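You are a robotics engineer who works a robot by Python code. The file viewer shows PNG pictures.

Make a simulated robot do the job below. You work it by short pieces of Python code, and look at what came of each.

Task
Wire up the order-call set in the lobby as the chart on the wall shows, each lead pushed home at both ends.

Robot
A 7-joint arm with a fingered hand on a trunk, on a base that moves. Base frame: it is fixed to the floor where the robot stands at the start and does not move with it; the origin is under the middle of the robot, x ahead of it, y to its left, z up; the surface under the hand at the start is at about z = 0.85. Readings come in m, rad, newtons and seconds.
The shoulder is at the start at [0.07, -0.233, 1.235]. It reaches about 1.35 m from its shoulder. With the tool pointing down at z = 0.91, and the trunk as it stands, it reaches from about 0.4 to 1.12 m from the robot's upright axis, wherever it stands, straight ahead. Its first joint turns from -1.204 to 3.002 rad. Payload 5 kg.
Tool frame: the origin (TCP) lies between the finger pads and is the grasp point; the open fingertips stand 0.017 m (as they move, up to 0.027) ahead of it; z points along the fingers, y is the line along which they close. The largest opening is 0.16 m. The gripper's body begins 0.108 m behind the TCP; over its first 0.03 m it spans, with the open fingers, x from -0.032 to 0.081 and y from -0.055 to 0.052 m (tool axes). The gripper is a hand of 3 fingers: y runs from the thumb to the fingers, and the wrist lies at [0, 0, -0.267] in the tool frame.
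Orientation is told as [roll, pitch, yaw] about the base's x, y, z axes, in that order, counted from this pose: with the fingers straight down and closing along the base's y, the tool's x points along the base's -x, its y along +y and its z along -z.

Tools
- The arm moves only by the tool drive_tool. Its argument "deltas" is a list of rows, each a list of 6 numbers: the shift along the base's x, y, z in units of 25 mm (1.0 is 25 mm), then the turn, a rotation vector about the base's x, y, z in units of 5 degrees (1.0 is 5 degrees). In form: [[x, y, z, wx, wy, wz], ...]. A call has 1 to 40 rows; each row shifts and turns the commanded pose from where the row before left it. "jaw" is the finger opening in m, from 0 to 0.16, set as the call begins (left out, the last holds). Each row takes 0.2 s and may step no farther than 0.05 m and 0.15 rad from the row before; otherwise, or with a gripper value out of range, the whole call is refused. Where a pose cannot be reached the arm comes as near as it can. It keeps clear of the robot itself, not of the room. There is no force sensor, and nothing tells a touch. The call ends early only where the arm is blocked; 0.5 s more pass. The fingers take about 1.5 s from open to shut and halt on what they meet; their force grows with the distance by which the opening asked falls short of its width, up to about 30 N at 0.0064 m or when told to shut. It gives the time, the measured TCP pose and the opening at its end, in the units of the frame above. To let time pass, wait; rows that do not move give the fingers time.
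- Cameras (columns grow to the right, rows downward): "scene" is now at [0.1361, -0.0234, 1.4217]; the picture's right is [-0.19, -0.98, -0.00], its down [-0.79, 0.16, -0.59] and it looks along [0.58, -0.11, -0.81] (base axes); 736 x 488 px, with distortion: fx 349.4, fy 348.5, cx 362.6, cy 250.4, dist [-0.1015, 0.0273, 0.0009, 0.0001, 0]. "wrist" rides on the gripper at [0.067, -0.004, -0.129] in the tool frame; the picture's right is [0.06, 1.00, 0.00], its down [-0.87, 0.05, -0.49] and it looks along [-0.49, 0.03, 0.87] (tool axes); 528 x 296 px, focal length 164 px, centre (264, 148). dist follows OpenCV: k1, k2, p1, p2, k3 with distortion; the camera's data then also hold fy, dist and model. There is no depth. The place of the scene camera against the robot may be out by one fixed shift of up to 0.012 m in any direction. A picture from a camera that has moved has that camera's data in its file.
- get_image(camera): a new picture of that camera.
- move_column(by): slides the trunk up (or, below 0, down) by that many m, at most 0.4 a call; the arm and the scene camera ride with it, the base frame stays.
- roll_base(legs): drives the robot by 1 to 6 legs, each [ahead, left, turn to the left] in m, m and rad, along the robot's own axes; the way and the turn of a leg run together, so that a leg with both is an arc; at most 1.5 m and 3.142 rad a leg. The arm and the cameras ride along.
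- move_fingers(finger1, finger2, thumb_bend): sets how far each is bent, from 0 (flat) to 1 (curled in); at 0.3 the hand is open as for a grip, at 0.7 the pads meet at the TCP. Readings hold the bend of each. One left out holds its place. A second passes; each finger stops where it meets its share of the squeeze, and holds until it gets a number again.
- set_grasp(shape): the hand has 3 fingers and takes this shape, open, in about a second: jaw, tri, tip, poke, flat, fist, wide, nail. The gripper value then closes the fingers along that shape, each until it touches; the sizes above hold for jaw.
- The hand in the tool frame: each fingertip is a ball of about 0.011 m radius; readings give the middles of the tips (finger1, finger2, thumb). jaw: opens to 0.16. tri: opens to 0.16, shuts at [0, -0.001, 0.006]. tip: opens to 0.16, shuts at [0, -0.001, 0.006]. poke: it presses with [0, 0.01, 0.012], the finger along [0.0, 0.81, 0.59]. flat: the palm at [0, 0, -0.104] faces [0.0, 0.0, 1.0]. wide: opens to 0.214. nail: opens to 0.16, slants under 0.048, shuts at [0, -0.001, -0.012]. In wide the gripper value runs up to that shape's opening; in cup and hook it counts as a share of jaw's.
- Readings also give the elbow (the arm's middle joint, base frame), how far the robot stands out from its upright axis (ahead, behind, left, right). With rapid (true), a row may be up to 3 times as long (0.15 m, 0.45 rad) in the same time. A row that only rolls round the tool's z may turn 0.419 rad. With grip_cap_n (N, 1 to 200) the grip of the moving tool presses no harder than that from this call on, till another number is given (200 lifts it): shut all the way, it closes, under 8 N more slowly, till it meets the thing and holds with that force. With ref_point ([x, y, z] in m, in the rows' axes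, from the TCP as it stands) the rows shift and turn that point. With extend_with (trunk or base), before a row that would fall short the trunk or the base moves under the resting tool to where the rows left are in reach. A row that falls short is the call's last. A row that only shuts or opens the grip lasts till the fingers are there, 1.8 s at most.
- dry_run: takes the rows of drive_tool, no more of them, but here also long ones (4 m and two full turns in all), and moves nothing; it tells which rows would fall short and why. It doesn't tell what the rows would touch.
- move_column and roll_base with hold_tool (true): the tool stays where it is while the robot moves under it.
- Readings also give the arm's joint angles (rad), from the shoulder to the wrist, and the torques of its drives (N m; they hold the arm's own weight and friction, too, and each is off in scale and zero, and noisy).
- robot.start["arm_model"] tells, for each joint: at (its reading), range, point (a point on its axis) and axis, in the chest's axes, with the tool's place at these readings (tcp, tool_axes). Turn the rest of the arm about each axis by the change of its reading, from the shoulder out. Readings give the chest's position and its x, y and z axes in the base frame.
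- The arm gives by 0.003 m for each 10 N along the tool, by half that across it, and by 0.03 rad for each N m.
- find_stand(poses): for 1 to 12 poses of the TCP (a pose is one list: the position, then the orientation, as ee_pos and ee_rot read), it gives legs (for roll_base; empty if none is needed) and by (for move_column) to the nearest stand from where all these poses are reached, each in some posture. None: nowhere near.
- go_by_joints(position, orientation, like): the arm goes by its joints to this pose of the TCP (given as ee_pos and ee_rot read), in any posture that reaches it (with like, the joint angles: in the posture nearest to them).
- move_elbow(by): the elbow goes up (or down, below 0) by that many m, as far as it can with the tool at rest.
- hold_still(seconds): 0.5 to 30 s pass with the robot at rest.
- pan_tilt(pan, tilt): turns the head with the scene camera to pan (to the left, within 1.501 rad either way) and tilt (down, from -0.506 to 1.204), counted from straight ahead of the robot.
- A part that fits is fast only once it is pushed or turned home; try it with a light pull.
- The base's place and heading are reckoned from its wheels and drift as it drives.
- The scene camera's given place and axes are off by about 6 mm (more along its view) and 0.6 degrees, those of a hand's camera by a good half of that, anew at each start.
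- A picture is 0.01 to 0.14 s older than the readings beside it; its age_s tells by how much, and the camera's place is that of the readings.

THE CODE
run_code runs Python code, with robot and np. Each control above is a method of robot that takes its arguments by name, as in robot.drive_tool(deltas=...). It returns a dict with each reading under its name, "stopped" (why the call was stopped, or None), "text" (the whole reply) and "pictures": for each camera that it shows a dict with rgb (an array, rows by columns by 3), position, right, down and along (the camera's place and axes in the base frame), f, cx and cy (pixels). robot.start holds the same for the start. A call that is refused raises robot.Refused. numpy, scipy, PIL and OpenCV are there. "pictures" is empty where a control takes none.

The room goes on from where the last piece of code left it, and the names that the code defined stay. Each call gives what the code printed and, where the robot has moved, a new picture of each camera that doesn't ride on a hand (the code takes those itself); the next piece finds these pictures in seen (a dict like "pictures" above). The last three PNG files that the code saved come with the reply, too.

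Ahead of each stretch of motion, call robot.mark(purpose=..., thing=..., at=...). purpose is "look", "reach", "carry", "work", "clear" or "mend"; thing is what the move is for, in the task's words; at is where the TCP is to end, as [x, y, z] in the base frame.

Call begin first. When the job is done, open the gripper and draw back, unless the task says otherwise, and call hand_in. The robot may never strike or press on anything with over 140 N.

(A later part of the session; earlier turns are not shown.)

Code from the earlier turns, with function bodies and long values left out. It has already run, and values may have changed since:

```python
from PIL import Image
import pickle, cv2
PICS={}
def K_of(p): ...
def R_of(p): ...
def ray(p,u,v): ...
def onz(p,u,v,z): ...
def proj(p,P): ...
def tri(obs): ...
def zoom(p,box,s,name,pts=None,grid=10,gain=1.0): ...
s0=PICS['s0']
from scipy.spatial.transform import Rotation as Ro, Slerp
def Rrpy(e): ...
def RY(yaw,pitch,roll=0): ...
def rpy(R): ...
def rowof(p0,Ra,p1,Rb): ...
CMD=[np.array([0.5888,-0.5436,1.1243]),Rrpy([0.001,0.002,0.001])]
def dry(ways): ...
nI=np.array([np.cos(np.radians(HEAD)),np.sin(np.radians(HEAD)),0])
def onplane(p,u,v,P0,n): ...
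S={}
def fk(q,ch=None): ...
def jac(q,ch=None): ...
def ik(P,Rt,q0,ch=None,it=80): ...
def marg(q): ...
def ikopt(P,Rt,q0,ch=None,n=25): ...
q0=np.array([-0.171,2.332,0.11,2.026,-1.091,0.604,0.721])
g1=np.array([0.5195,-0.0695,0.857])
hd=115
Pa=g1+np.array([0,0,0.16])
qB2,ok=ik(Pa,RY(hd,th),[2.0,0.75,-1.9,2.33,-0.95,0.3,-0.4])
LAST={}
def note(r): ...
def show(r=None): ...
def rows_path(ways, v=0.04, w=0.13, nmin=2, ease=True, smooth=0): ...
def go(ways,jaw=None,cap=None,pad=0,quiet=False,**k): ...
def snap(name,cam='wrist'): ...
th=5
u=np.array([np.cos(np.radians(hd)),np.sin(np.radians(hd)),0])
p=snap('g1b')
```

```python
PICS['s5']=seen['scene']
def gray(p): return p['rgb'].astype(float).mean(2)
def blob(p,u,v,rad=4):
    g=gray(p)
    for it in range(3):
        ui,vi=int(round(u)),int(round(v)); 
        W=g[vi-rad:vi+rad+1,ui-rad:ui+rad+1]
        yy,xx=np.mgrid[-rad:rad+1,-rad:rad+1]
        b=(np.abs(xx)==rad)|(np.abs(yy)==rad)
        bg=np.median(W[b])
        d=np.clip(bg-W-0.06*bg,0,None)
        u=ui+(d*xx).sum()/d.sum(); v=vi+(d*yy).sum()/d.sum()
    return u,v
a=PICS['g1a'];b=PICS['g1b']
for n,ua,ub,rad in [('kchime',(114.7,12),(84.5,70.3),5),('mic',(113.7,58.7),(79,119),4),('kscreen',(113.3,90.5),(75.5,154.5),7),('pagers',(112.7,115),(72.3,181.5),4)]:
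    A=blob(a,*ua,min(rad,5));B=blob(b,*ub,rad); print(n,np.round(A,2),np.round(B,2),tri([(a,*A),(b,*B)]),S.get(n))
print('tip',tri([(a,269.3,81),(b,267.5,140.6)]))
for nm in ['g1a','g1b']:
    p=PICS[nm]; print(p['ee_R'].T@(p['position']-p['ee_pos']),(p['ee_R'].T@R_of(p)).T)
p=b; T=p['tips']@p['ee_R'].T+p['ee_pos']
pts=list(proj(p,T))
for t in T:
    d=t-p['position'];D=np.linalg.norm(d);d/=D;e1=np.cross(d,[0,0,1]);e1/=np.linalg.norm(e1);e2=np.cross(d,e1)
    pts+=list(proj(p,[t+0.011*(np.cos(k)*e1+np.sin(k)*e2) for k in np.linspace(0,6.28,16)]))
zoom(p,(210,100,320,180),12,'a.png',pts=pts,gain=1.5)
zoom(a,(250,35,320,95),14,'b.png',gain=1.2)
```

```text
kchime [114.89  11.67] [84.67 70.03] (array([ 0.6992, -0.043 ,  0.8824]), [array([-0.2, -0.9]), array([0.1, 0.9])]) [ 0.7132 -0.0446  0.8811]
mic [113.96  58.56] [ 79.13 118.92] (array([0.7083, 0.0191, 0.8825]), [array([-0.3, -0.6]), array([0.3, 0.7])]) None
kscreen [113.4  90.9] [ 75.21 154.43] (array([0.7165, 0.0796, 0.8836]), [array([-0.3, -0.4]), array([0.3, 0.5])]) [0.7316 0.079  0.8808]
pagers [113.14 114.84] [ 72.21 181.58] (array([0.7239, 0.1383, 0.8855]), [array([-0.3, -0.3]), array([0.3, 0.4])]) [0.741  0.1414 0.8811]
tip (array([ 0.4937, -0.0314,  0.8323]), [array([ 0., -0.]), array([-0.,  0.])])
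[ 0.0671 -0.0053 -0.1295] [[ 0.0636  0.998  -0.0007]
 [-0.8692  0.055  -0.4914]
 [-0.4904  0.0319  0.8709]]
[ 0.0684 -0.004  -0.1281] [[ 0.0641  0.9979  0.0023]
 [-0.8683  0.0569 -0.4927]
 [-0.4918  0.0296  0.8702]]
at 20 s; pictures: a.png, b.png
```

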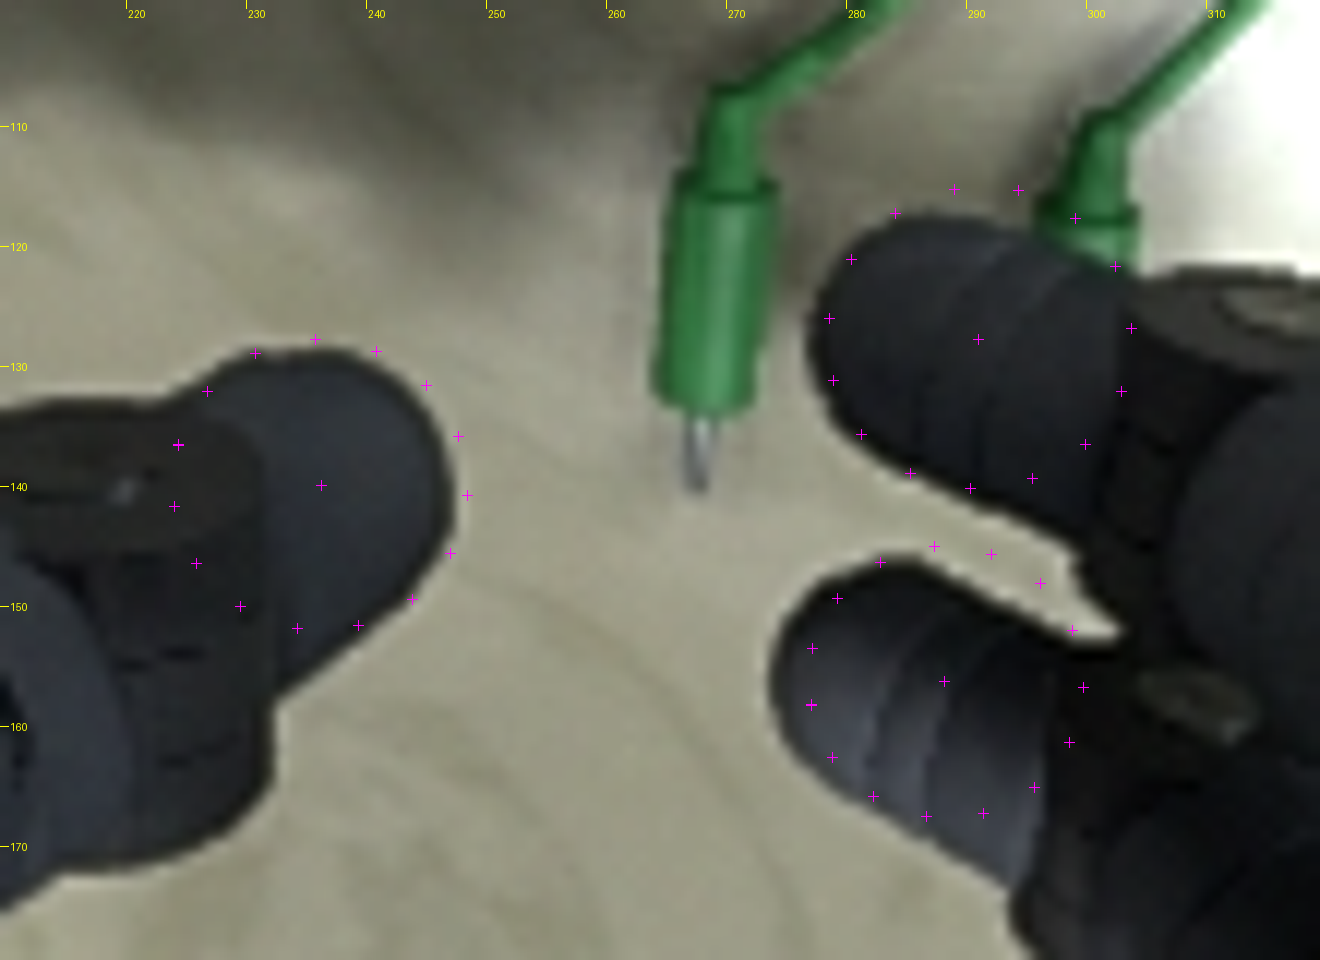

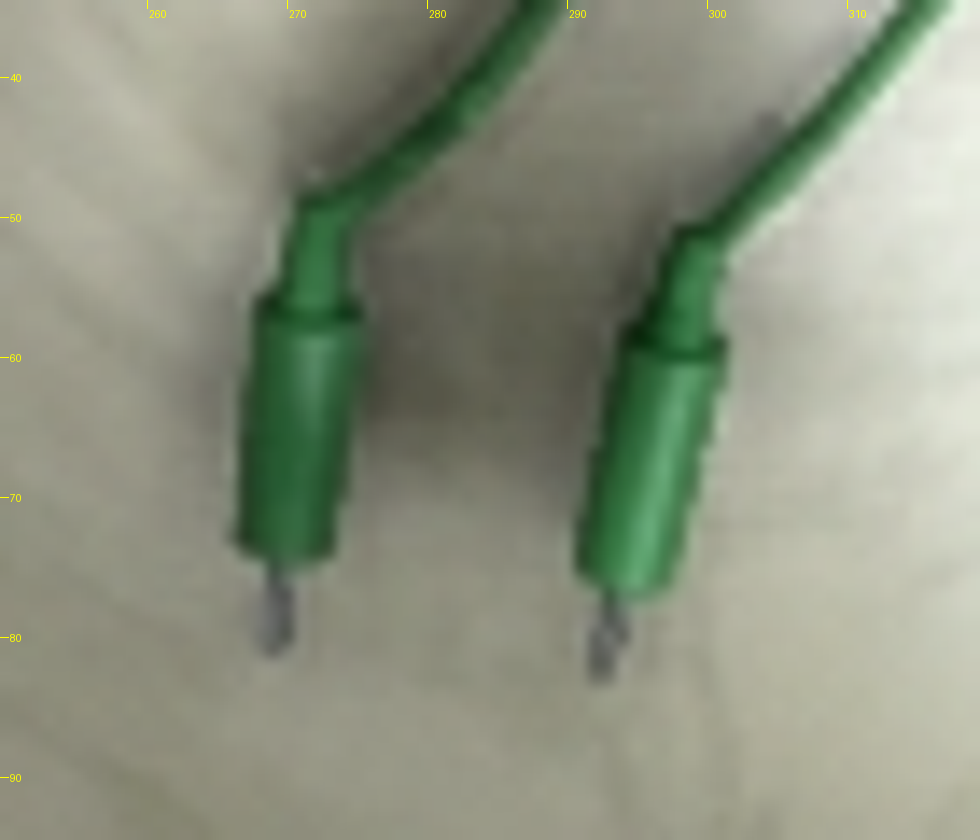

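```python
import time
print(PICS['w0']['position'],PICS['w1']['position'],PICS['w0']['along'],PICS['w1']['along'])
w=robot.get_image(camera='wrist'); print(w['taken'], w['pictures']['wrist']['position'],PICS['g1b']['position'],w['pictures']['wrist']['along'],PICS['g1b']['along'])
d=w['pictures']['wrist']['rgb'].astype(float)-PICS['g1b']['rgb']; print(d.std())
def projf(p,P):
    c=(P-np.array(p['position']))@R_of(p); z=np.maximum(c[...,2],1e-6); x=c[...,0]/z;y=c[...,1]/z
    bad=c[...,2]<0.02
    if 'dist' in p:
        k1,k2,p1,p2,k3=p['dist']; r2=x*x+y*y; bad|=r2>2.2; s=1+k1*r2+k2*r2*r2
        x,y=x*s+2*p1*x*y+p2*(r2+2*x*x),y*s+p1*(r2+2*y*y)+2*p2*x*y
    u=p['f']*x+p['cx'];v=p.get('fy',p['f'])*y+p['cy']
    return np.where(bad,-99,u),np.where(bad,-99,v)
def rect(p,O,e1,e2,n1,n2,res,img=None,interp=cv2.INTER_CUBIC):
    jj,ii=np.meshgrid(np.arange(n1),np.arange(n2))
    P=O+res*(jj[...,None]*e1+ii[...,None]*e2)
    u,v=projf(p,P)
    return cv2.remap(p['rgb'] if img is None else img,u.astype(np.float32),v.astype(np.float32),interp,borderValue=0)
eL=np.array([-nI[1],nI[0],0]); eZ=np.array([0,0,1.])
O=np.array([0.727,0.048,.85])+0.35*eL+0.02*nI
ims=[rect(PICS[n],O,-eL,-nI,900,440,0.001) for n in ['g1a','g1b','w0','s2']]
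Image.fromarray(np.vstack([np.hstack(ims[:2]),np.hstack(ims[2:])])).save('a.png')
```

```text
[ 0.5221 -0.5487  1.2525] [ 0.5223 -0.5489  1.2526] [ 0.4892  0.0312 -0.8716] [ 0.4883  0.0321 -0.8721]
 [ 0.5613 -0.1497  1.0499] [ 0.5613 -0.1497  1.0499] [-0.2629  0.5043 -0.8226] [-0.2629  0.5043 -0.8226]
1.1404507750473514
at 20 s; pictures: a.png
```

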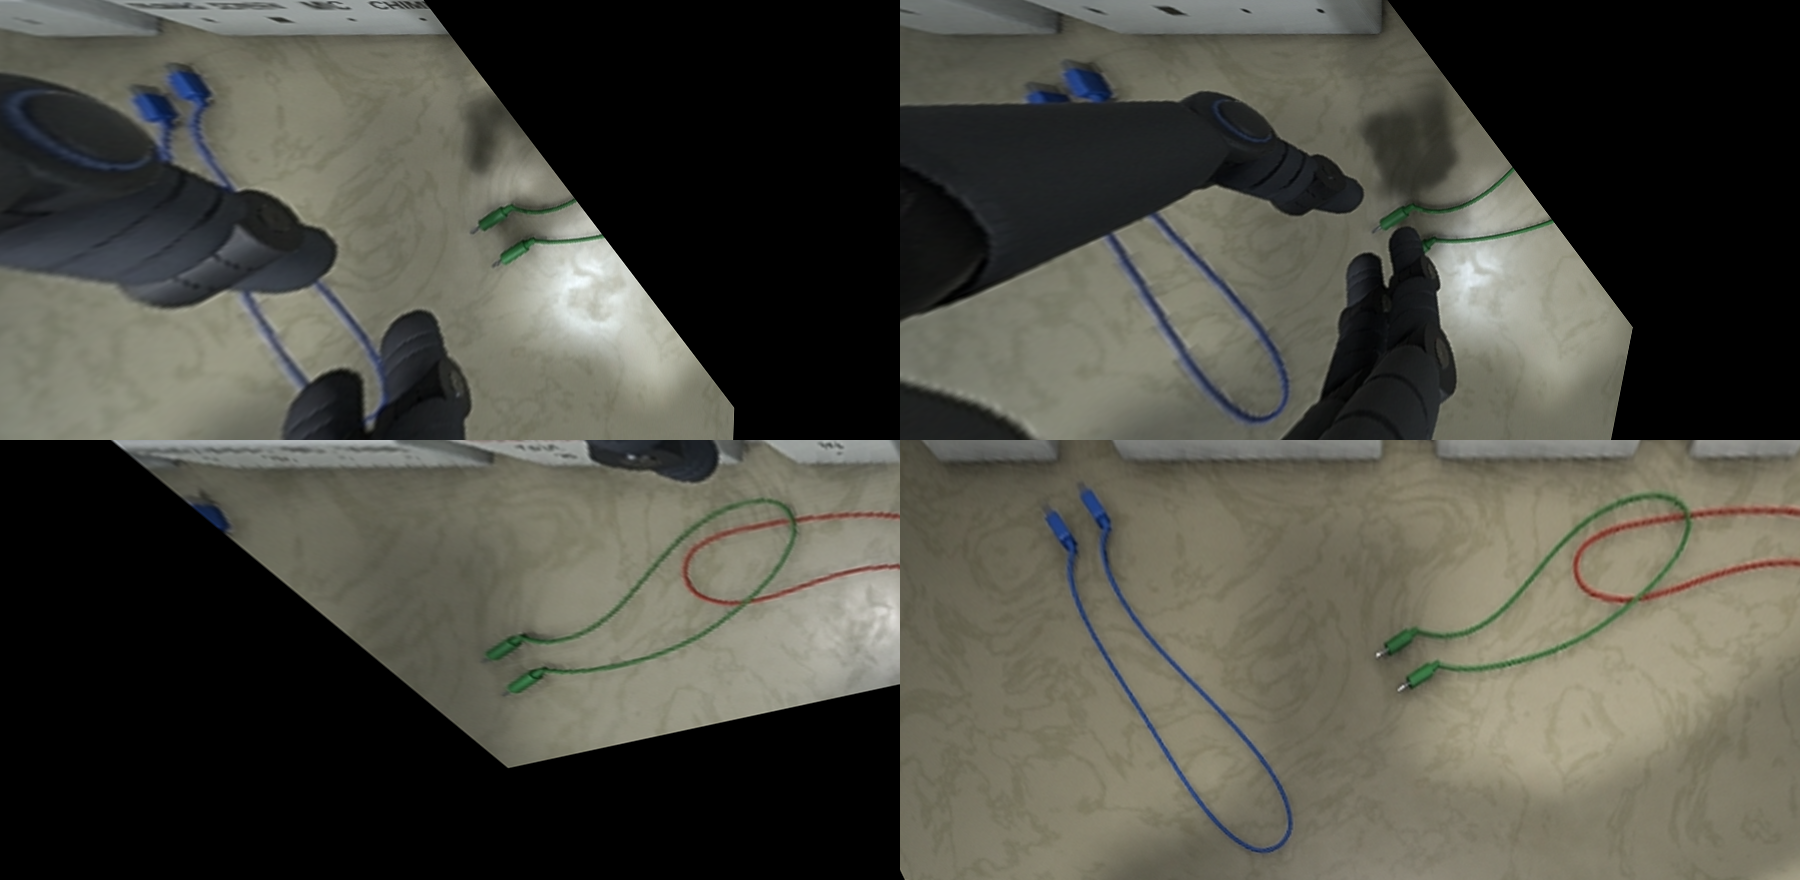

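```python
from scipy.optimize import least_squares
from scipy import ndimage as ndi
def snap(name,cam='wrist',n=4):
    ps=[robot.get_image(camera=cam)['pictures'][cam] for _ in range(n)]
    p=dict(ps[-1]); p['rgb']=np.round(np.mean([q['rgb'].astype(float) for q in ps],0)).astype(np.uint8)
    p['ee_pos']=np.array(LAST['ee_pos']);p['ee_R']=Rrpy(LAST['ee_rot']);p['tips']=np.array(LAST['fingertips']);p['cmd']=(CMD[0].copy(),CMD[1].copy())
    PICS[name]=p; return p
G={'wr':np.zeros(3),'wt':np.zeros(3),'wf':0.,'sr':np.zeros(3),'st':np.zeros(3),'ss':np.zeros(3),'sf':0.,'h':0.85}
DP={}   # per-picture corrections (rot in camera axes, shift in base axes)
def isS(n): return 'dist' in PICS[n]
def campose(n,G,dp):
    p=PICS[n]
    if '_R' not in p: p['_R']=R_of(p)
    R=p['_R'];t=np.array(p['position'],float)
    if isS(n): t=t+R@G['st']+G['ss']; R=R@Ro.from_rotvec(G['sr']).as_matrix(); fs=1+G['sf']
    else: t=t+R@G['wt']; R=R@Ro.from_rotvec(G['wr']).as_matrix(); fs=1+G['wf']
    return R@Ro.from_rotvec(dp[:3]).as_matrix(),t+dp[3:],fs
def C(n):
    R,t,fs=campose(n,G,DP.get(n,np.zeros(6))); p=dict(PICS[n])
    p.update(position=t,right=R[:,0],down=R[:,1],along=R[:,2],f=p['f']*fs)
    if 'fy' in p: p['fy']=p['fy']*fs
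    return p
def normxy(n,uv):
    p=PICS[n]; d=np.array(p['dist'],float) if 'dist' in p else np.zeros(5)
    return cv2.undistortPointsIter(np.array(uv,float).reshape(-1,1,2),K_of(p),d,None,None,(cv2.TERM_CRITERIA_COUNT|cv2.TERM_CRITERIA_EPS,30,1e-9))[:,0]
RES=0.001; TO=np.array([0.712,0.048,0])+0.47*eL; TN=(1120,440)
def tabmap(n):
    p=C(n); im=cv2.GaussianBlur(p['rgb'].astype(np.float32),(0,0),0.6); R,Gc,B=im[...,0],im[...,1],im[...,2]
    m=((R+Gc)/2-B>0.045*R)&(R-Gc>-0.07*R)&(R-Gc<0.13*R)&(R>40)&(R<235)&(B>0.6*R)
    m=ndi.binary_closing(m,iterations=1); m=ndi.binary_erosion(m,iterations=3 if not isS(n) else 2)
    O=TO+[0,0,G['h']]-0.004*nI
    L=rect(p,O,-eL,-nI,*TN,RES,np.log(p['rgb'][...,2].astype(np.float32)*0.7+p['rgb'][...,1]*0.3+5).astype(np.float32))
    M=rect(p,O,-eL,-nI,*TN,RES,m.astype(np.float32),cv2.INTER_LINEAR)>0.99
    jj,ii=np.meshgrid(np.arange(TN[0]),np.arange(TN[1])); P=O-RES*(jj[...,None]*eL+ii[...,None]*nI)
    D=P-p['position']; dist=np.linalg.norm(D,axis=2); dep=D@p['along']
    px=dep**2/dist/p['f']/np.abs(D[...,2])*dist  # coarsest pixel size on the table
    M&=px<0.0045
    return L,M,px,O
def hp(L,M,s1,s2):
    Mf=M.astype(np.float32)
    a=cv2.GaussianBlur(L*Mf,(0,0),s1)/(cv2.GaussianBlur(Mf,(0,0),s1)+1e-6); b=cv2.GaussianBlur(L*Mf,(0,0),s2)/(cv2.GaussianBlur(Mf,(0,0),s2)+1e-6)
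    return ((a-b)*Mf).astype(np.float32)
def blockmatch(A,MA,B,MB,hw,sr,step,thr):
    out=[]; H,W=A.shape
    for i in range(hw+sr,H-hw-sr,step):
        for j in range(hw+sr,W-hw-sr,step):
            if MA[i-hw:i+hw+1,j-hw:j+hw+1].mean()<0.85 or MB[i-hw:i+hw+1,j-hw:j+hw+1].mean()<0.85: continue
            T=A[i-hw:i+hw+1,j-hw:j+hw+1]
            if T.std()<0.003: continue
            c=cv2.matchTemplate(B[i-hw-sr:i+hw+sr+1,j-hw-sr:j+hw+sr+1],T,cv2.TM_CCOEFF_NORMED)
            k,l=np.unravel_index(c.argmax(),c.shape)
            if c[k,l]<thr or k in(0,2*sr) or l in(0,2*sr): continue
            g=np.array([c[k,l+1]-c[k,l-1],c[k+1,l]-c[k-1,l]])/2
            hxy=(c[k+1,l+1]+c[k-1,l-1]-c[k+1,l-1]-c[k-1,l+1])/4
            Hs=np.array([[c[k,l+1]+c[k,l-1]-2*c[k,l],hxy],[hxy,c[k+1,l]+c[k-1,l]-2*c[k,l]]])
            ev=np.linalg.eigvalsh(-Hs)
            if ev[0]<0.012: continue
            d=-np.linalg.solve(Hs,g)
            if np.abs(d).max()>1: continue
            out.append((j,i,j+l-sr+d[0],i+k-sr+d[1],c[k,l]))
    return np.array(out).reshape(-1,5)
MT={}
def match_table(pairs,sr=8,thr=0.6):
    cache={}
    for a,b in pairs:
        for n in(a,b):
            if n not in cache:
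                L,M,px,O=tabmap(n); cache[n]=(hp(L,M,1.2,5),M,px,O)
        A,MA,pa,O=cache[a];B,MB,pb,_=cache[b]
        m=blockmatch(A,MA,B,MB,18,sr,20,thr)
        if len(m)<4: MT.pop((a,b),None); continue
        Pa=O-RES*(m[:,0:1]*eL+m[:,1:2]*nI);Pb=O-RES*(m[:,2:3]*eL+m[:,3:4]*nI)
        ii,jj=m[:,1].astype(int),m[:,0].astype(int)
        sig=0.25*np.hypot(pa[ii,jj],pb[ii,jj])
        MT[(a,b)]=(normxy(a,np.c_[projf(C(a),Pa)]),normxy(b,np.c_[projf(C(b),Pb)]),sig)
        print(a,b,len(m),'med shift',np.round(np.median(m[:,2:4]-m[:,:2],0),1),end=' | ')
    print()
OBS={}; X3={}
def addobs(name,pic,uv,sig=0.3,X=None):
    OBS[(name,pic)]=(normxy(pic,[uv])[0],sig,uv)
    if X is not None and name not in X3: X3[name]=np.array(X,float)
GK=[('wr',3,np.radians(0.4)),('wt',3,0.003),('wf',1,0.003),('sr',3,np.radians(0.6)),('st',3,0.007),('ss',3,0.007),('sf',1,0.003),('h',1,0.02)]
from scipy.sparse import lil_matrix
EXTRA=[]
def BA(verbose=True):
    names=sorted({n for k in MT for n in k}|{k[1] for k in OBS}); pn=sorted(X3)
    x0=np.concatenate([np.atleast_1d(G[k]) for k,_,_ in GK]+[DP.get(n,np.zeros(6)) for n in names]+[X3[n] for n in pn]); ng=sum(k[1] for k in GK)
    ci={n:ng+6*i for i,n in enumerate(names)}; pi={n:ng+6*len(names)+3*i for i,n in enumerate(pn)}
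    def unp(x):
        g={};o=0
        for k,l,_ in GK: g[k]=x[o:o+l].copy() if l>1 else x[o]; o+=l
        return g
    def blocks(x,only=None):
        g=unp(x); cp={n:campose(n,g,x[ci[n]:ci[n]+6]) for n in names}; out={}
        def hit(n,xy):
            R,t,fs=cp[n]; d=np.c_[xy/fs,np.ones(len(xy))]@R.T; return t[:2]+d[:,:2]*((g['h']-t[2])/d[:,2:3])
        for (a,b),(xa,xb,sig) in MT.items():
            if only is None or only in(a,b): out[('m',a,b)]=((hit(a,xa)-hit(b,xb))/sig[:,None]).ravel()
        for (nm,n),(xy,sig,_) in OBS.items():
            if only is None or only in(nm,n):
                R,t,fs=cp[n]; c=(x[pi[nm]:pi[nm]+3]-t)@R; out[('o',nm,n)]=(c[:2]/c[2]*fs-xy)*PICS[n]['f']/sig
        return out
    psig=np.concatenate([np.full(l,s) for _,l,s in GK]+[np.r_[np.full(3,np.radians(0.12)),np.full(3,0.0006 if not isS(n) else 0.001)] for n in names]+[np.full(3,0.1) for n in pn])
    pmean=np.r_[np.zeros(ng-1),0.85,np.zeros(6*len(names)),np.concatenate([X3[n] for n in pn]) if pn else []]
    x=x0.copy()
    for it in range(7):
        b=blocks(x); ks=list(b); off=np.r_[0,np.cumsum([len(b[k]) for k in ks])]; oi={k:off[i] for i,k in enumerate(ks)}; r=np.concatenate([b[k] for k in ks])
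        J=np.zeros((len(r),len(x)))
        own=[None]*ng+[n for n in names for _ in range(6)]+[n for n in pn for _ in range(3)]
        for j in range(len(x)):
            xx=x.copy();xx[j]+=1e-6
            for k,v in blocks(xx,own[j]).items(): J[oi[k]:oi[k]+len(v),j]=(v-b[k])/1e-6
        rn=np.repeat(np.linalg.norm(r.reshape(-1,2),axis=1),2); w=1/(1+(rn/(2.0 if it>1 else 8))**2)
        Hs=J.T@(J*w[:,None])+np.diag(1/psig**2); dx=-np.linalg.solve(Hs,J.T@(w*r)+(x-pmean)/psig**2); x=x+dx
        if np.abs(dx).max()<2e-5 and it>2: break
    G.update(unp(x))
    for n in names: DP[n]=x[ci[n]:ci[n]+6].copy()
    for n in pn: X3[n]=x[pi[n]:pi[n]+3].copy()
    cov=np.linalg.inv(Hs); sd=np.sqrt(np.diag(cov)); b=blocks(x)
    if verbose:
        print('wr°',np.degrees(G['wr']),'wt mm',G['wt']*1e3,'±',sd[3:6]*1e3,'wf',round(G['wf'],4),'sf',round(G['sf'],4),'h',round(G['h'],4),'±',round(sd[ng-1],4))
        print('match med',np.round(np.median(np.abs(np.concatenate([v for k,v in b.items() if k[0]=='m']))),2),'big obs',{k[1:]:np.round(v,1).tolist() for k,v in b.items() if k[0]=='o' and np.abs(v).max()>2.5})
        for n in names[-12:] if verbose>1 else []: print('  ',n,np.round(np.degrees(DP[n][:3]),2),np.round(DP[n][3:]*1e3,1))
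    return {n:sd[pi[n]:pi[n]+3] for n in pn}
import itertools
allp=['w0','g1a','g1b','s0','s1','s2','s4','s5']
t0=time.time()
match_table(list(itertools.combinations(allp,2)),sr=18,thr=0.62)
BA(2)
match_table(list(itertools.combinations(allp,2)),sr=4,thr=0.55)
BA(2); print(time.time()-t0)
```

```text
w0 g1a 50 med shift [-16.7   8.8] | w0 g1b 27 med shift [-14.6   8.1] | w0 s0 126 med shift [-14.4   0.4] | w0 s1 15 med shift [-17.2   0.8] | w0 s2 128 med shift [-13.1  -1.8] | w0 s4 110 med shift [-13.5  -0.2] | w0 s5 97 med shift [-12.9  -0.2] | g1a g1b 64 med shift [ 1.6 -1. ] | g1a s0 147 med shift [ 1.1 -8.1] | g1a s1 100 med shift [-4.9 -7.8] | g1a s2 148 med shift [  2.3 -10. ] | g1a s4 153 med shift [ 1.9 -8.9] | g1a s5 150 med shift [ 2.3 -9. ] | g1b s0 99 med shift [-0.  -6.3] | g1b s1 54 med shift [-6.7 -7.8] | g1b s2 97 med shift [ 1.2 -8. ] | g1b s4 96 med shift [ 1.1 -7. ] | g1b s5 99 med shift [ 1.6 -7.1] | s0 s1 441 med shift [-5.   1.9] | s0 s2 727 med shift [ 1.4 -1.7] | s0 s4 737 med shift [ 1.  -0.7] | s0 s5 721 med shift [ 1.2 -0.9] | s1 s2 412 med shift [ 6.1 -3.1] | s1 s4 407 med shift [ 5.9 -2.4] | s1 s5 394 med shift [ 6.  -2.8] | s2 s4 702 med shift [-0.5  0.9] | s2 s5 692 med shift [-0.2  0.6] | s4 s5 728 med shift [ 0.2 -0.2] | 
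wr° [ 0.0464  0.3798 -0.3479] wt mm [ 6.6389 -2.9482 -6.8537] ± [1.0075 1.3787 1.7243] wf 0.001 sf -0.0011 h 0.8549 ± 0.0023
match med 0.13 big obs {}
   g1a [-0.1   0.01 -0.  ] [-0.1 -0.7  0.5]
   g1b [ 0.15  0.1  -0.06] [0.3 0.5 1. ]
   s0 [-0.01  0.01 -0.02] [0.  0.  0.1]
   s1 [ 0.03 -0.02  0.06] [-0.2 -0.2 -0.6]
   s2 [-0.02  0.01 -0.02] [0.2 0.1 0.1]
   s4 [-0.    0.   -0.01] [ 0.1 -0.2  0.2]
   s5 [-0.02  0.02 -0.02] [0.1 0.2 0.2]
   w0 [-0.05 -0.08  0.03] [-0.3  0.3 -1.5]
w0 g1a 68 med shift [-0.1 -0. ] | w0 g1b 39 med shift [-0.   0.1] | w0 s0 167 med shift [-0.1  0.1] | w0 s1 150 med shift [-0.1  0.1] | w0 s2 162 med shift [-0.   0.1] | w0 s4 136 med shift [-0.1  0. ] | w0 s5 121 med shift [-0.   0.1] | g1a g1b 68 med shift [-0.1  0. ] | g1a s0 152 med shift [0. 0.] | g1a s1 109 med shift [-0.  0.] | g1a s2 158 med shift [-0.  0.] | g1a s4 161 med shift [-0.  0.] | g1a s5 154 med shift [-0.   0.1] | g1b s0 112 med shift [0. 0.] | g1b s1 67 med shift [0. 0.] | g1b s2 111 med shift [0. 0.] | g1b s4 105 med shift [ 0. -0.] | g1b s5 107 med shift [ 0. -0.] | s0 s1 476 med shift [0. 0.] | s0 s2 755 med shift [-0.  0.] | s0 s4 752 med shift [0. 0.] | s0 s5 731 med shift [-0.  0.] | s1 s2 449 med shift [-0. -0.] | s1 s4 437 med shift [-0. -0.] | s1 s5 421 med shift [-0. -0.] | s2 s4 725 med shift [ 0. -0.] | s2 s5 715 med shift [ 0. -0.] | s4 s5 741 med shift [ 0. -0.] | 
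wr° [ 0.0456  0.4361 -0.392 ] wt mm [ 7.5896 -3.0754 -6.5517] ± [0.9728 1.3712 1.7186] wf 0.0014 sf -0.0011 h 0.8558 ± 0.0023
match med 0.13 big obs {}
   g1a [-0.08  0.    0.02] [-0.2 -0.7  0.7]
   g1b [ 0.12  0.12 -0.05] [0.4 0.4 1.3]
   s0 [-0.01  0.02 -0.02] [ 0.1 -0.   0.1]
   s1 [ 0.02 -0.02  0.03] [-0.3 -0.1 -0.8]
   s2 [-0.02  0.01 -0.01] [0.2 0.1 0.1]
   s4 [ 0.   -0.   -0.01] [ 0.1 -0.3  0.2]
   s5 [-0.01  0.02 -0.02] [0.1 0.2 0.2]
   w0 [-0.03 -0.08 -0.01] [-0.3  0.4 -1.9]
80.02540397644043
at 20 s; pictures: none, as the robot has not moved
```

```python
def tip_edges(p,c,ang0,ang1,r0=6,r1=17):
    g=gray(p); out=[]
    for a in np.radians(np.linspace(ang0,ang1,14)):
        rr=np.arange(r0,r1,0.1); prof=ndi.map_coordinates(g,[c[1]+rr*np.sin(a),c[0]+rr*np.cos(a)],order=3)
        d=np.gradient(prof); k=d.argmax()
        if d[k]>1.5: out.append((c[0]+rr[k]*np.cos(a),c[1]+rr[k]*np.sin(a)))
    return np.array(out)
PICS['w0']['ee_pos']=np.array(robot.start['ee_pos']);PICS['w0']['ee_R']=Rrpy(robot.start['ee_rot']);PICS['w0']['tips']=np.array(robot.start['fingertips'])
CT=np.array([0.0673,-0.0044,-0.1287]); CR=R_of(dict(right=[0.0635,0.998,0.0005],down=[-0.869,0.0555,-0.4915],along=[-0.4905,0.0308,0.871]))
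E=[]
for n,cs in [('w0',[(358,134,130,290),(349,161,170,270),(165,136,-100,30)]),('g1a',[(290,129,120,260),(287,157,120,260),(233,140,-80,50)]),('g1b',[(288,129,120,260),(284.5,157,120,260),(236,140,-80,50)])]:
    for i,(cu,cv_,a0,a1) in enumerate(cs):
        e=tip_edges(PICS[n],(cu,cv_),a0,a1); E.append((n,i,e))
def res(x):
    out=[]
    R=CR@Ro.from_rotvec(G['wr']).as_matrix(); t=CT+CR@x[:3]
    for k,(n,i,e) in enumerate(E):
        T=PICS[n]['tips'][i].copy(); T[0]=[0.015,-0.015,0][i]; T[2]=[0.006,0.006,0.005][i]; T[1]+=x[4+k]
        d=np.c_[normxy(n,e),np.ones(len(e))]@R.T; d/=np.linalg.norm(d,axis=1)[:,None]
        out.append((np.linalg.norm(np.cross(d,T-t),axis=1)-x[3])/0.0008)
    return np.r_[np.concatenate(out),x[4:]/0.0005,x[:3]/0.004]
f=least_squares(res,np.r_[0,0,0,0.0105,np.zeros(len(E))],loss='soft_l1',x_scale=0.001); print(f.x*1e3,np.sqrt(np.mean(f.fun**2)))
zoom(PICS['w0'],(140,110,380,185),7,'a.png',pts=np.vstack([e for n,i,e in E if n=='w0']),gain=1.6)
zoom(PICS['g1b'],(210,100,320,180),10,'b.png',pts=np.vstack([e for n,i,e in E if n=='g1b']),gain=1.6)
```

```text
[ 0.5784 -1.232  -5.7021 10.9368  0.0561 -0.253   0.4824  0.1622  0.0018 -0.074   0.2349 -1.0719 -0.0259] 0.4265391795763029
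at 20 s; pictures: a.png, b.png
```

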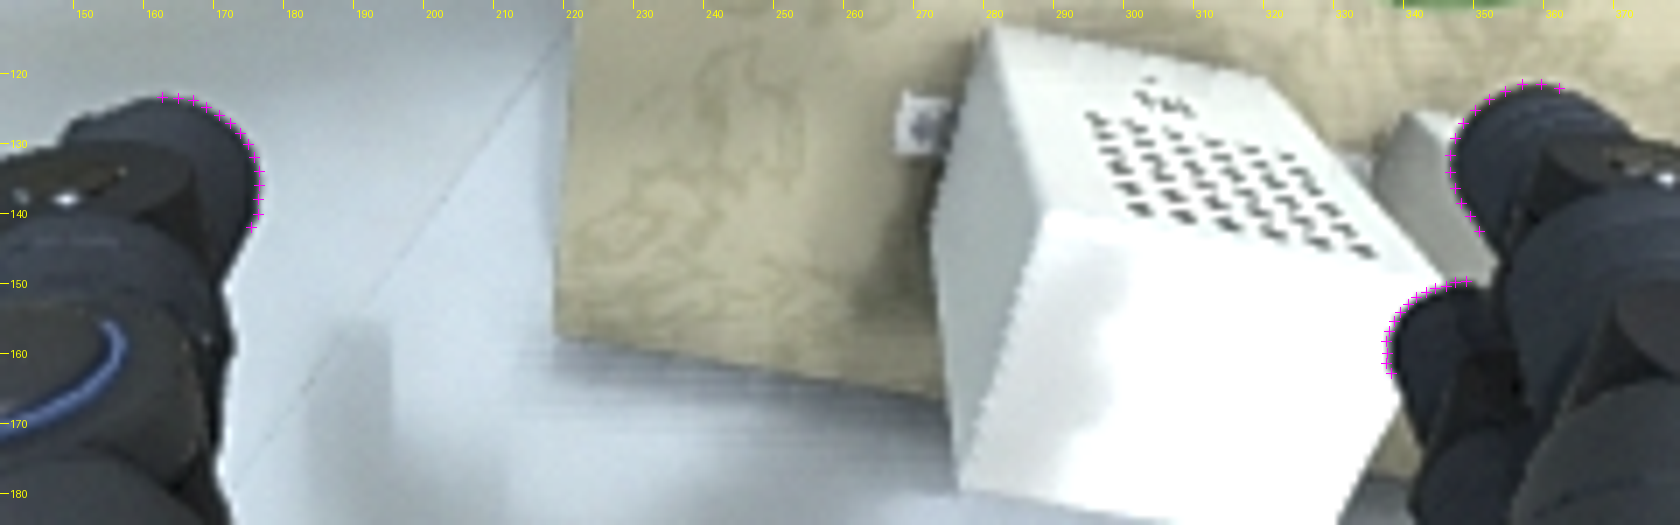

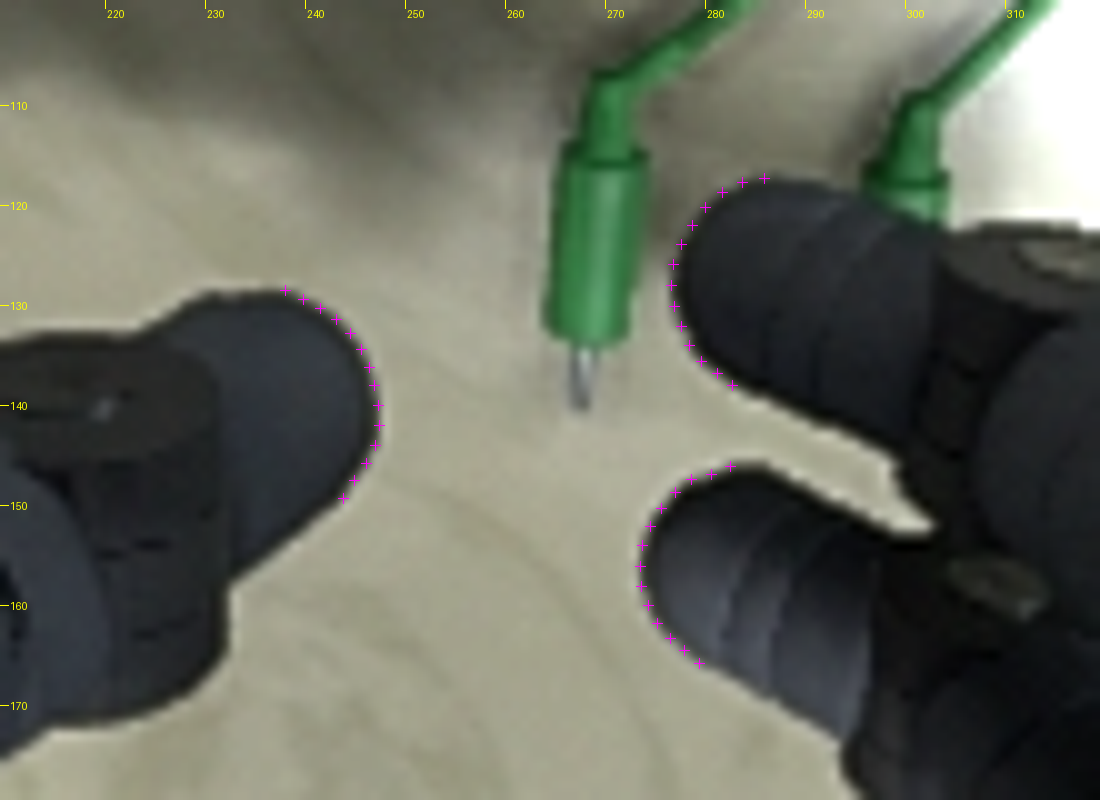

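```python
import inspect
TIPP=np.array([0,0,0.006])
CTIP=(CR@Ro.from_rotvec(G['wr']).as_matrix()).T@(TIPP-(CT+CR@f.x[:3]))   # fingertip middle in camera axes (measured)
G['wt']=f.x[:3].copy()
def handeye(g=None):
    g=g or G; return CR@Ro.from_rotvec(g['wr']).as_matrix(),CT+CR@g['wt']
def toolpose(n):
    p=C(n); Rc,tc=handeye(); R=R_of(p)@Rc.T; return p['position']-R@tc,R
for k in list(MT):
    if isS(k[0]) and isS(k[1]):
        if k[0]!='s0': del MT[k]; continue
        xa,xb,s=MT[k]; i=np.arange(0,len(s),4); MT[k]=(xa[i],xb[i],s[i])
def BA(verbose=True,free=None,its=7):
    names=sorted({n for k in MT for n in k}|{k[1] for k in OBS},key=lambda n:list(PICS).index(n)); pn=sorted(X3)
    x0=np.concatenate([np.atleast_1d(G[k]) for k,_,_ in GK]+[DP.get(n,np.zeros(6)) for n in names]+[X3[n] for n in pn]); ng=sum(k[1] for k in GK)
    ci={n:ng+6*i for i,n in enumerate(names)}; pi={n:ng+6*len(names)+3*i for i,n in enumerate(pn)}
    def unp(x):
        g={};o=0
        for k,l,_ in GK: g[k]=x[o:o+l].copy() if l>1 else x[o]; o+=l
        return g
    def blocks(x,only=None,base=None):
        g=unp(x); out={}
        if only is None: cp={n:campose(n,g,x[ci[n]:ci[n]+6]) for n in names}
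        else:
            cp=dict(base)
            if only in ci: cp[only]=campose(only,g,x[ci[only]:ci[only]+6])
        def hit(n,xy):
            R,t,fs=cp[n]; d=xy@R[:,:2].T/fs+R[:,2]; return t[:2]+d[:,:2]*((g['h']-t[2])/d[:,2:3])
        for (a,b),(xa,xb,sig) in MT.items():
            if only is None or only in(a,b): out[('m',a,b)]=((hit(a,xa)-hit(b,xb))/sig[:,None]).ravel()
        for (nm,n),(xy,sig,_) in OBS.items():
            if only is None or only in(nm,n):
                R,t,fs=cp[n]; c=(x[pi[nm]:pi[nm]+3]-t)@R; out[('o',nm,n)]=(c[:2]/c[2]*fs-xy)*PICS[n]['f']/sig
        if only is None:
            Rc,tc=handeye(g); out[('he',)]=np.r_[(Rc.T@(TIPP-tc)-CTIP)/[0.0003,0.0003,0.0006],0]
        return out,cp
    N=len(x0); Cov=np.diag(np.concatenate([np.full(l,s) for _,l,s in GK]+[np.r_[np.full(3,np.radians(0.1)),np.full(3,0.0006 if not isS(n) else 0.001)] for n in names]+[np.full(3,0.1) for n in pn])**2)
    for a in names:
        for b in names:
            if isS(a) or isS(b): continue
            if (a=='w0')!=(b=='w0'): continue
            d2=(np.linalg.norm(PICS[a]['position']-PICS[b]['position'])/0.6)**2+(Ro.from_matrix(R_of(PICS[a]).T@R_of(PICS[b])).magnitude()/1.8)**2
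            k=np.exp(-d2/2); Cov[ci[a]:ci[a]+6,ci[b]:ci[b]+6]+=k*np.diag(np.r_[np.full(3,np.radians(0.3)),np.full(3,0.004)]**2)
    Pinv=np.linalg.inv(Cov)
    pmean=np.r_[np.zeros(ng-1),0.85,np.zeros(6*len(names)),np.concatenate([X3[n] for n in pn]) if pn else []]
    x=x0.copy(); own=[None]*ng+[n for n in names for _ in range(6)]+[n for n in pn for _ in range(3)]
    for it in range(its):
        b,cp=blocks(x); ks=list(b); off=np.r_[0,np.cumsum([len(b[k]) for k in ks])]; oi={k:off[i] for i,k in enumerate(ks)}; r=np.concatenate([b[k] for k in ks])
        J=np.zeros((len(r),N))
        for j in range(N):
            xx=x.copy();xx[j]+=1e-6
            for k,v in blocks(xx,own[j],cp)[0].items(): J[oi[k]:oi[k]+len(v),j]=(v-b[k])/1e-6
        rn=np.repeat(np.linalg.norm(r.reshape(-1,2),axis=1),2); w=1/(1+(rn/(1.5 if it>1 else 8))**2); w[-4:]=1
        Hs=J.T@(J*w[:,None])+Pinv; dx=-np.linalg.solve(Hs,J.T@(w*r)+Pinv@(x-pmean)); x=x+dx
        if np.abs(dx).max()<3e-5 and it>2: break
    G.update(unp(x))
    for n in names: DP[n]=x[ci[n]:ci[n]+6].copy()
    for n in pn: X3[n]=x[pi[n]:pi[n]+3].copy()
    sd=np.sqrt(np.diag(np.linalg.inv(Hs))); b,_=blocks(x)
    if verbose:
        print('wr°',np.round(np.degrees(G['wr']),2),'wt mm',np.round(G['wt']*1e3,1),'wf',round(G['wf'],4),'sf',round(G['sf'],4),'h',round(G['h'],4),'±',round(sd[ng-1],4))
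        print('match med',np.round(np.median(np.abs(np.concatenate([v for k,v in b.items() if k[0]=='m']))),2),'big obs',{k[1:]:np.round(v,1).tolist() for k,v in b.items() if k[0]=='o' and np.abs(v).max()>2.5})
        for n in names[-int(verbose):]: print('  ',n,np.round(np.degrees(DP[n][:3]),2),np.round(DP[n][3:]*1e3,1))
BA(12)
# sockets
SK={'charger':(170.6,192.8),'pagers':(239.7,189.2),'kscreen':(267.6,188),'mic':(295.6,186.7),'kchime':(323.5,185.6),'sout':(388.5,183.3),'screen':(428.3,182),'chime':(498.1,180.5)}
for n,uv in SK.items():
    uv=blob(s0,*uv,5 if n in('kscreen','sout','screen') else 3); addobs(n,'s0',uv,0.3,onz(C('s0'),*uv,G['h']+0.03))
RAD={'charger':0.0035,'pagers':0.0035,'kscreen':0.008,'mic':0.0025,'kchime':0.0025,'sout':0.008,'screen':0.008,'chime':0.0025}
def see(pic,names,sig=0.25,maxd=3):
    p=C(pic)
    for n in names:
        uv=proj(p,X3[n])[0]; e=proj(p,[X3[n]+RAD[n]*eL,X3[n]+RAD[n]*0.8*eZ]); rad=int(np.ceil(np.abs(e-uv).max()*1.15+1.6))
        H,W=p['rgb'].shape[:2]
        if not(rad+3<uv[0]<W-rad-3 and rad+3<uv[1]<H-rad-3): continue
        try: b=blob(p,*uv,rad)
        except Exception: continue
        if np.hypot(*(b-uv))<maxd: addobs(n,pic,b,sig*(1.6 if RAD[n]>0.005 else 1))
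        else: print('skip',pic,n,np.round(b-uv,1))
for pic in ['s1','s2']: see(pic,SK)
see('s3',[])
for pic in ['g1a','g1b']: see(pic,['pagers','kscreen','mic','kchime'],maxd=4)
BA(1)
for n in SK: print(n,X3[n],'over table',round(X3[n][2]-G['h'],4),'along n',round(X3[n]@nI,4),'along L',round(X3[n]@eL,4))
for n,pts in [('g1a',[(269,81.3),(270,73.5),(271.6,56),(272.7,48.8)]),('g1b',[(267.5,140.6),(268.1,132),(269.8,114.5),(270.5,107.5)])]:
    P=np.array([onz(C(n),*uv,G['h']+0.006) for uv in pts]); print(n,P,np.linalg.norm(np.diff(P,axis=0),axis=1))
print(toolpose('g1b')[0],LAST['ee_pos'])
```

```text
wr° [ 0.    0.17 -0.19] wt mm [ 1.4 -1.4 -5.7] wf 0.0009 sf -0.002 h 0.8611 ± 0.0039
match med 0.16 big obs {}
   s0 [-0.01 -0.   -0.  ] [ 0.1 -0.1  0.3]
   w0 [-0.02  0.11 -0.01] [-1.8  9.3 -1.7]
   s1 [0.04 0.03 0.  ] [-0.3 -0.2 -1. ]
   s2 [-0.02  0.   -0.01] [0.2 0.2 0.1]
   g1a [-0.01  0.12 -0.08] [-3.3 -6.5  2.3]
   s4 [-0.01 -0.01  0.  ] [ 0.2 -0.2  0.3]
   g1b [ 0.18  0.27 -0.11] [-2.4 -5.7  4.1]
   s5 [-0.01 -0.   -0.01] [0.1 0.1 0.3]
skip s1 kscreen [ 0.7 -3.2]
skip s1 sout [ 0.1 -3.8]
skip s1 screen [ 1.5 -3.2]
skip s2 sout [-0.3 -3.7]
skip g1a kchime [3.  3.4]
wr° [ 0.    0.17 -0.18] wt mm [ 1.4 -1.4 -5.7] wf 0.0009 sf -0.0021 h 0.8611 ± 0.0038
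match med 0.16 big obs {('screen', 's2'): [0.4, 6.9]}
   s5 [-0.01 -0.   -0.01] [0.1 0.1 0.3]
charger [0.7368 0.2716 0.8948] over table 0.0338 along n 0.6886 along L 0.3776
pagers [0.7159 0.1209 0.8959] over table 0.0349 along n 0.6902 along L 0.2253
kscreen [0.7076 0.0616 0.8957] over table 0.0346 along n 0.6908 along L 0.1655
mic [0.6997 0.0021 0.8959] over table 0.0348 along n 0.6917 along L 0.1055
kchime [ 0.692  -0.0571  0.8952] over table 0.0341 along n 0.6928 along L 0.0458
sout [ 0.6785 -0.1962  0.8911] over table 0.03 along n 0.7 along L -0.0938
screen [ 0.6914 -0.2954  0.8662] over table 0.0052 along n 0.7275 along L -0.19
chime [ 0.6358 -0.4333  0.9004] over table 0.0393 along n 0.6929 along L -0.3346
g1a [[ 0.4994 -0.0574  0.8671]
 [ 0.5046 -0.0693  0.8671]
 [ 0.5156 -0.0925  0.8671]
 [ 0.5191 -0.1013  0.8671]] [0.0129 0.0256 0.0095]
g1b [[ 0.4994 -0.0577  0.8671]
 [ 0.5054 -0.0697  0.8671]
 [ 0.5158 -0.0922  0.8671]
 [ 0.5195 -0.1004  0.8671]] [0.0134 0.0247 0.009 ]
[ 0.5219 -0.0862  0.9317] [0.5246, -0.0789, 0.9285]
at 20 s; pictures: none, as the robot has not moved
```

```python
for n in ['screen','sout','chime','charger']:
    for k in [k for k in OBS if k[0]==n and k[1]!='s0']: del OBS[k]
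    X3[n]=onz(C('s0'),*OBS[(n,'s0')][2],G['h']+0.0347)
for pic in ['s1','s2']: see(pic,SK)
see('g1a',['kchime'])
def hv(a): return np.array([np.cos(np.radians(a)),np.sin(np.radians(a)),0])
def tocmd(pic,P,R):
    pv,Rv=toolpose(pic); pc,Rc=PICS[pic]['cmd']; pr,Rr=PICS[pic]['ee_pos'],PICS[pic]['ee_R']
    pm=(pc+pr)/2; Rm=Slerp([0,1],Ro.from_matrix([Rc,Rr]))(0.5).as_matrix()
    return pm+(np.array(P)-pv),R@Rv.T@Rm
PICS['g1b']['cmd']=(CMD[0].copy(),CMD[1].copy())
def grasp_pose(front,head,smid,phi,th,clear):
    # front: middle of the body's front face; smid: how far behind it the middle between thumb and front finger is to lie
    R=RY(head+phi,th); M=np.array(front)-smid*hv(head)
    P=M-R@np.array([-0.0075,-0.0005,0.006])
    low=(R@np.array([0.015,0.02,0.006]))[2]-0.011
    P[2]=G['h']+clear-low
    return P,R
front=np.array([0.505,-0.0695,G['h']+0.006])
P,R=grasp_pose(front,114.6,0.016,6.5,5,0.022); Pc,Rc=tocmd('g1b',P,R); print(P,Pc)
go([(Pc,Rc)],jaw=0.022,v=0.015,w=0.05,pad=1)
p=snap('g1c'); DP['g1c']=DP['g1b'].copy()
match_table([('g1c',n) for n in ['g1b','g1a','s2']],sr=5)
see('g1c',['kscreen','mic','kchime'],maxd=4)
BA(3)
zoom(p,(0,0,528,296),3,'w.png',grid=50,gain=1.3)
zoom(p,(225,100,315,190),12,'a.png',gain=1.4)
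```

```text
skip s1 kscreen [ 0.6 -3.2]
skip s1 sout [ 0.  -3.9]
skip s1 screen [ 1.4 -3.3]
skip s2 sout [-0.2 -3.8]
skip s2 screen [ 0.1 -3. ]
[ 0.5154 -0.0912  0.9013] [ 0.518  -0.0846  0.8974]
t 22.1 stop None pos [0.5186, -0.0836, 0.8981] rot° [  0.29  -5.21 120.66] gap 0.0212 
 q [1.96, 0.572, -1.983, 2.349, -1.129, 0.134, -0.368] tq [38.78, -5.05, 13.77, -4.68, 0.41, 0.69, 0.18] 
 tips [[0.0146, 0.0216, 0.0072], [-0.0139, 0.022, 0.0064], [-0.0001, -0.0235, 0.0053]] err mm [0.6 1.  0.7] chest [0.0051, -0.0055, 1.2331]
g1c g1b 93 med shift [-1.   1.7] | g1c g1a 76 med shift [-1.2  0.7] | g1c s2 119 med shift [-0.9  1.6] | 
wr° [ 0.    0.16 -0.19] wt mm [ 1.4 -1.4 -5.7] wf 0.0011 sf -0.002 h 0.8599 ± 0.0037
match med 0.16 big obs {}
   g1b [ 0.18  0.26 -0.1 ] [-2.1 -5.3  3.4]
   s5 [-0.01 -0.   -0.01] [0.1 0.1 0.3]
   g1c [ 0.12  0.21 -0.12] [-2.6 -5.9  5.1]
at 22 s; pictures: scene, w.png, a.png
```

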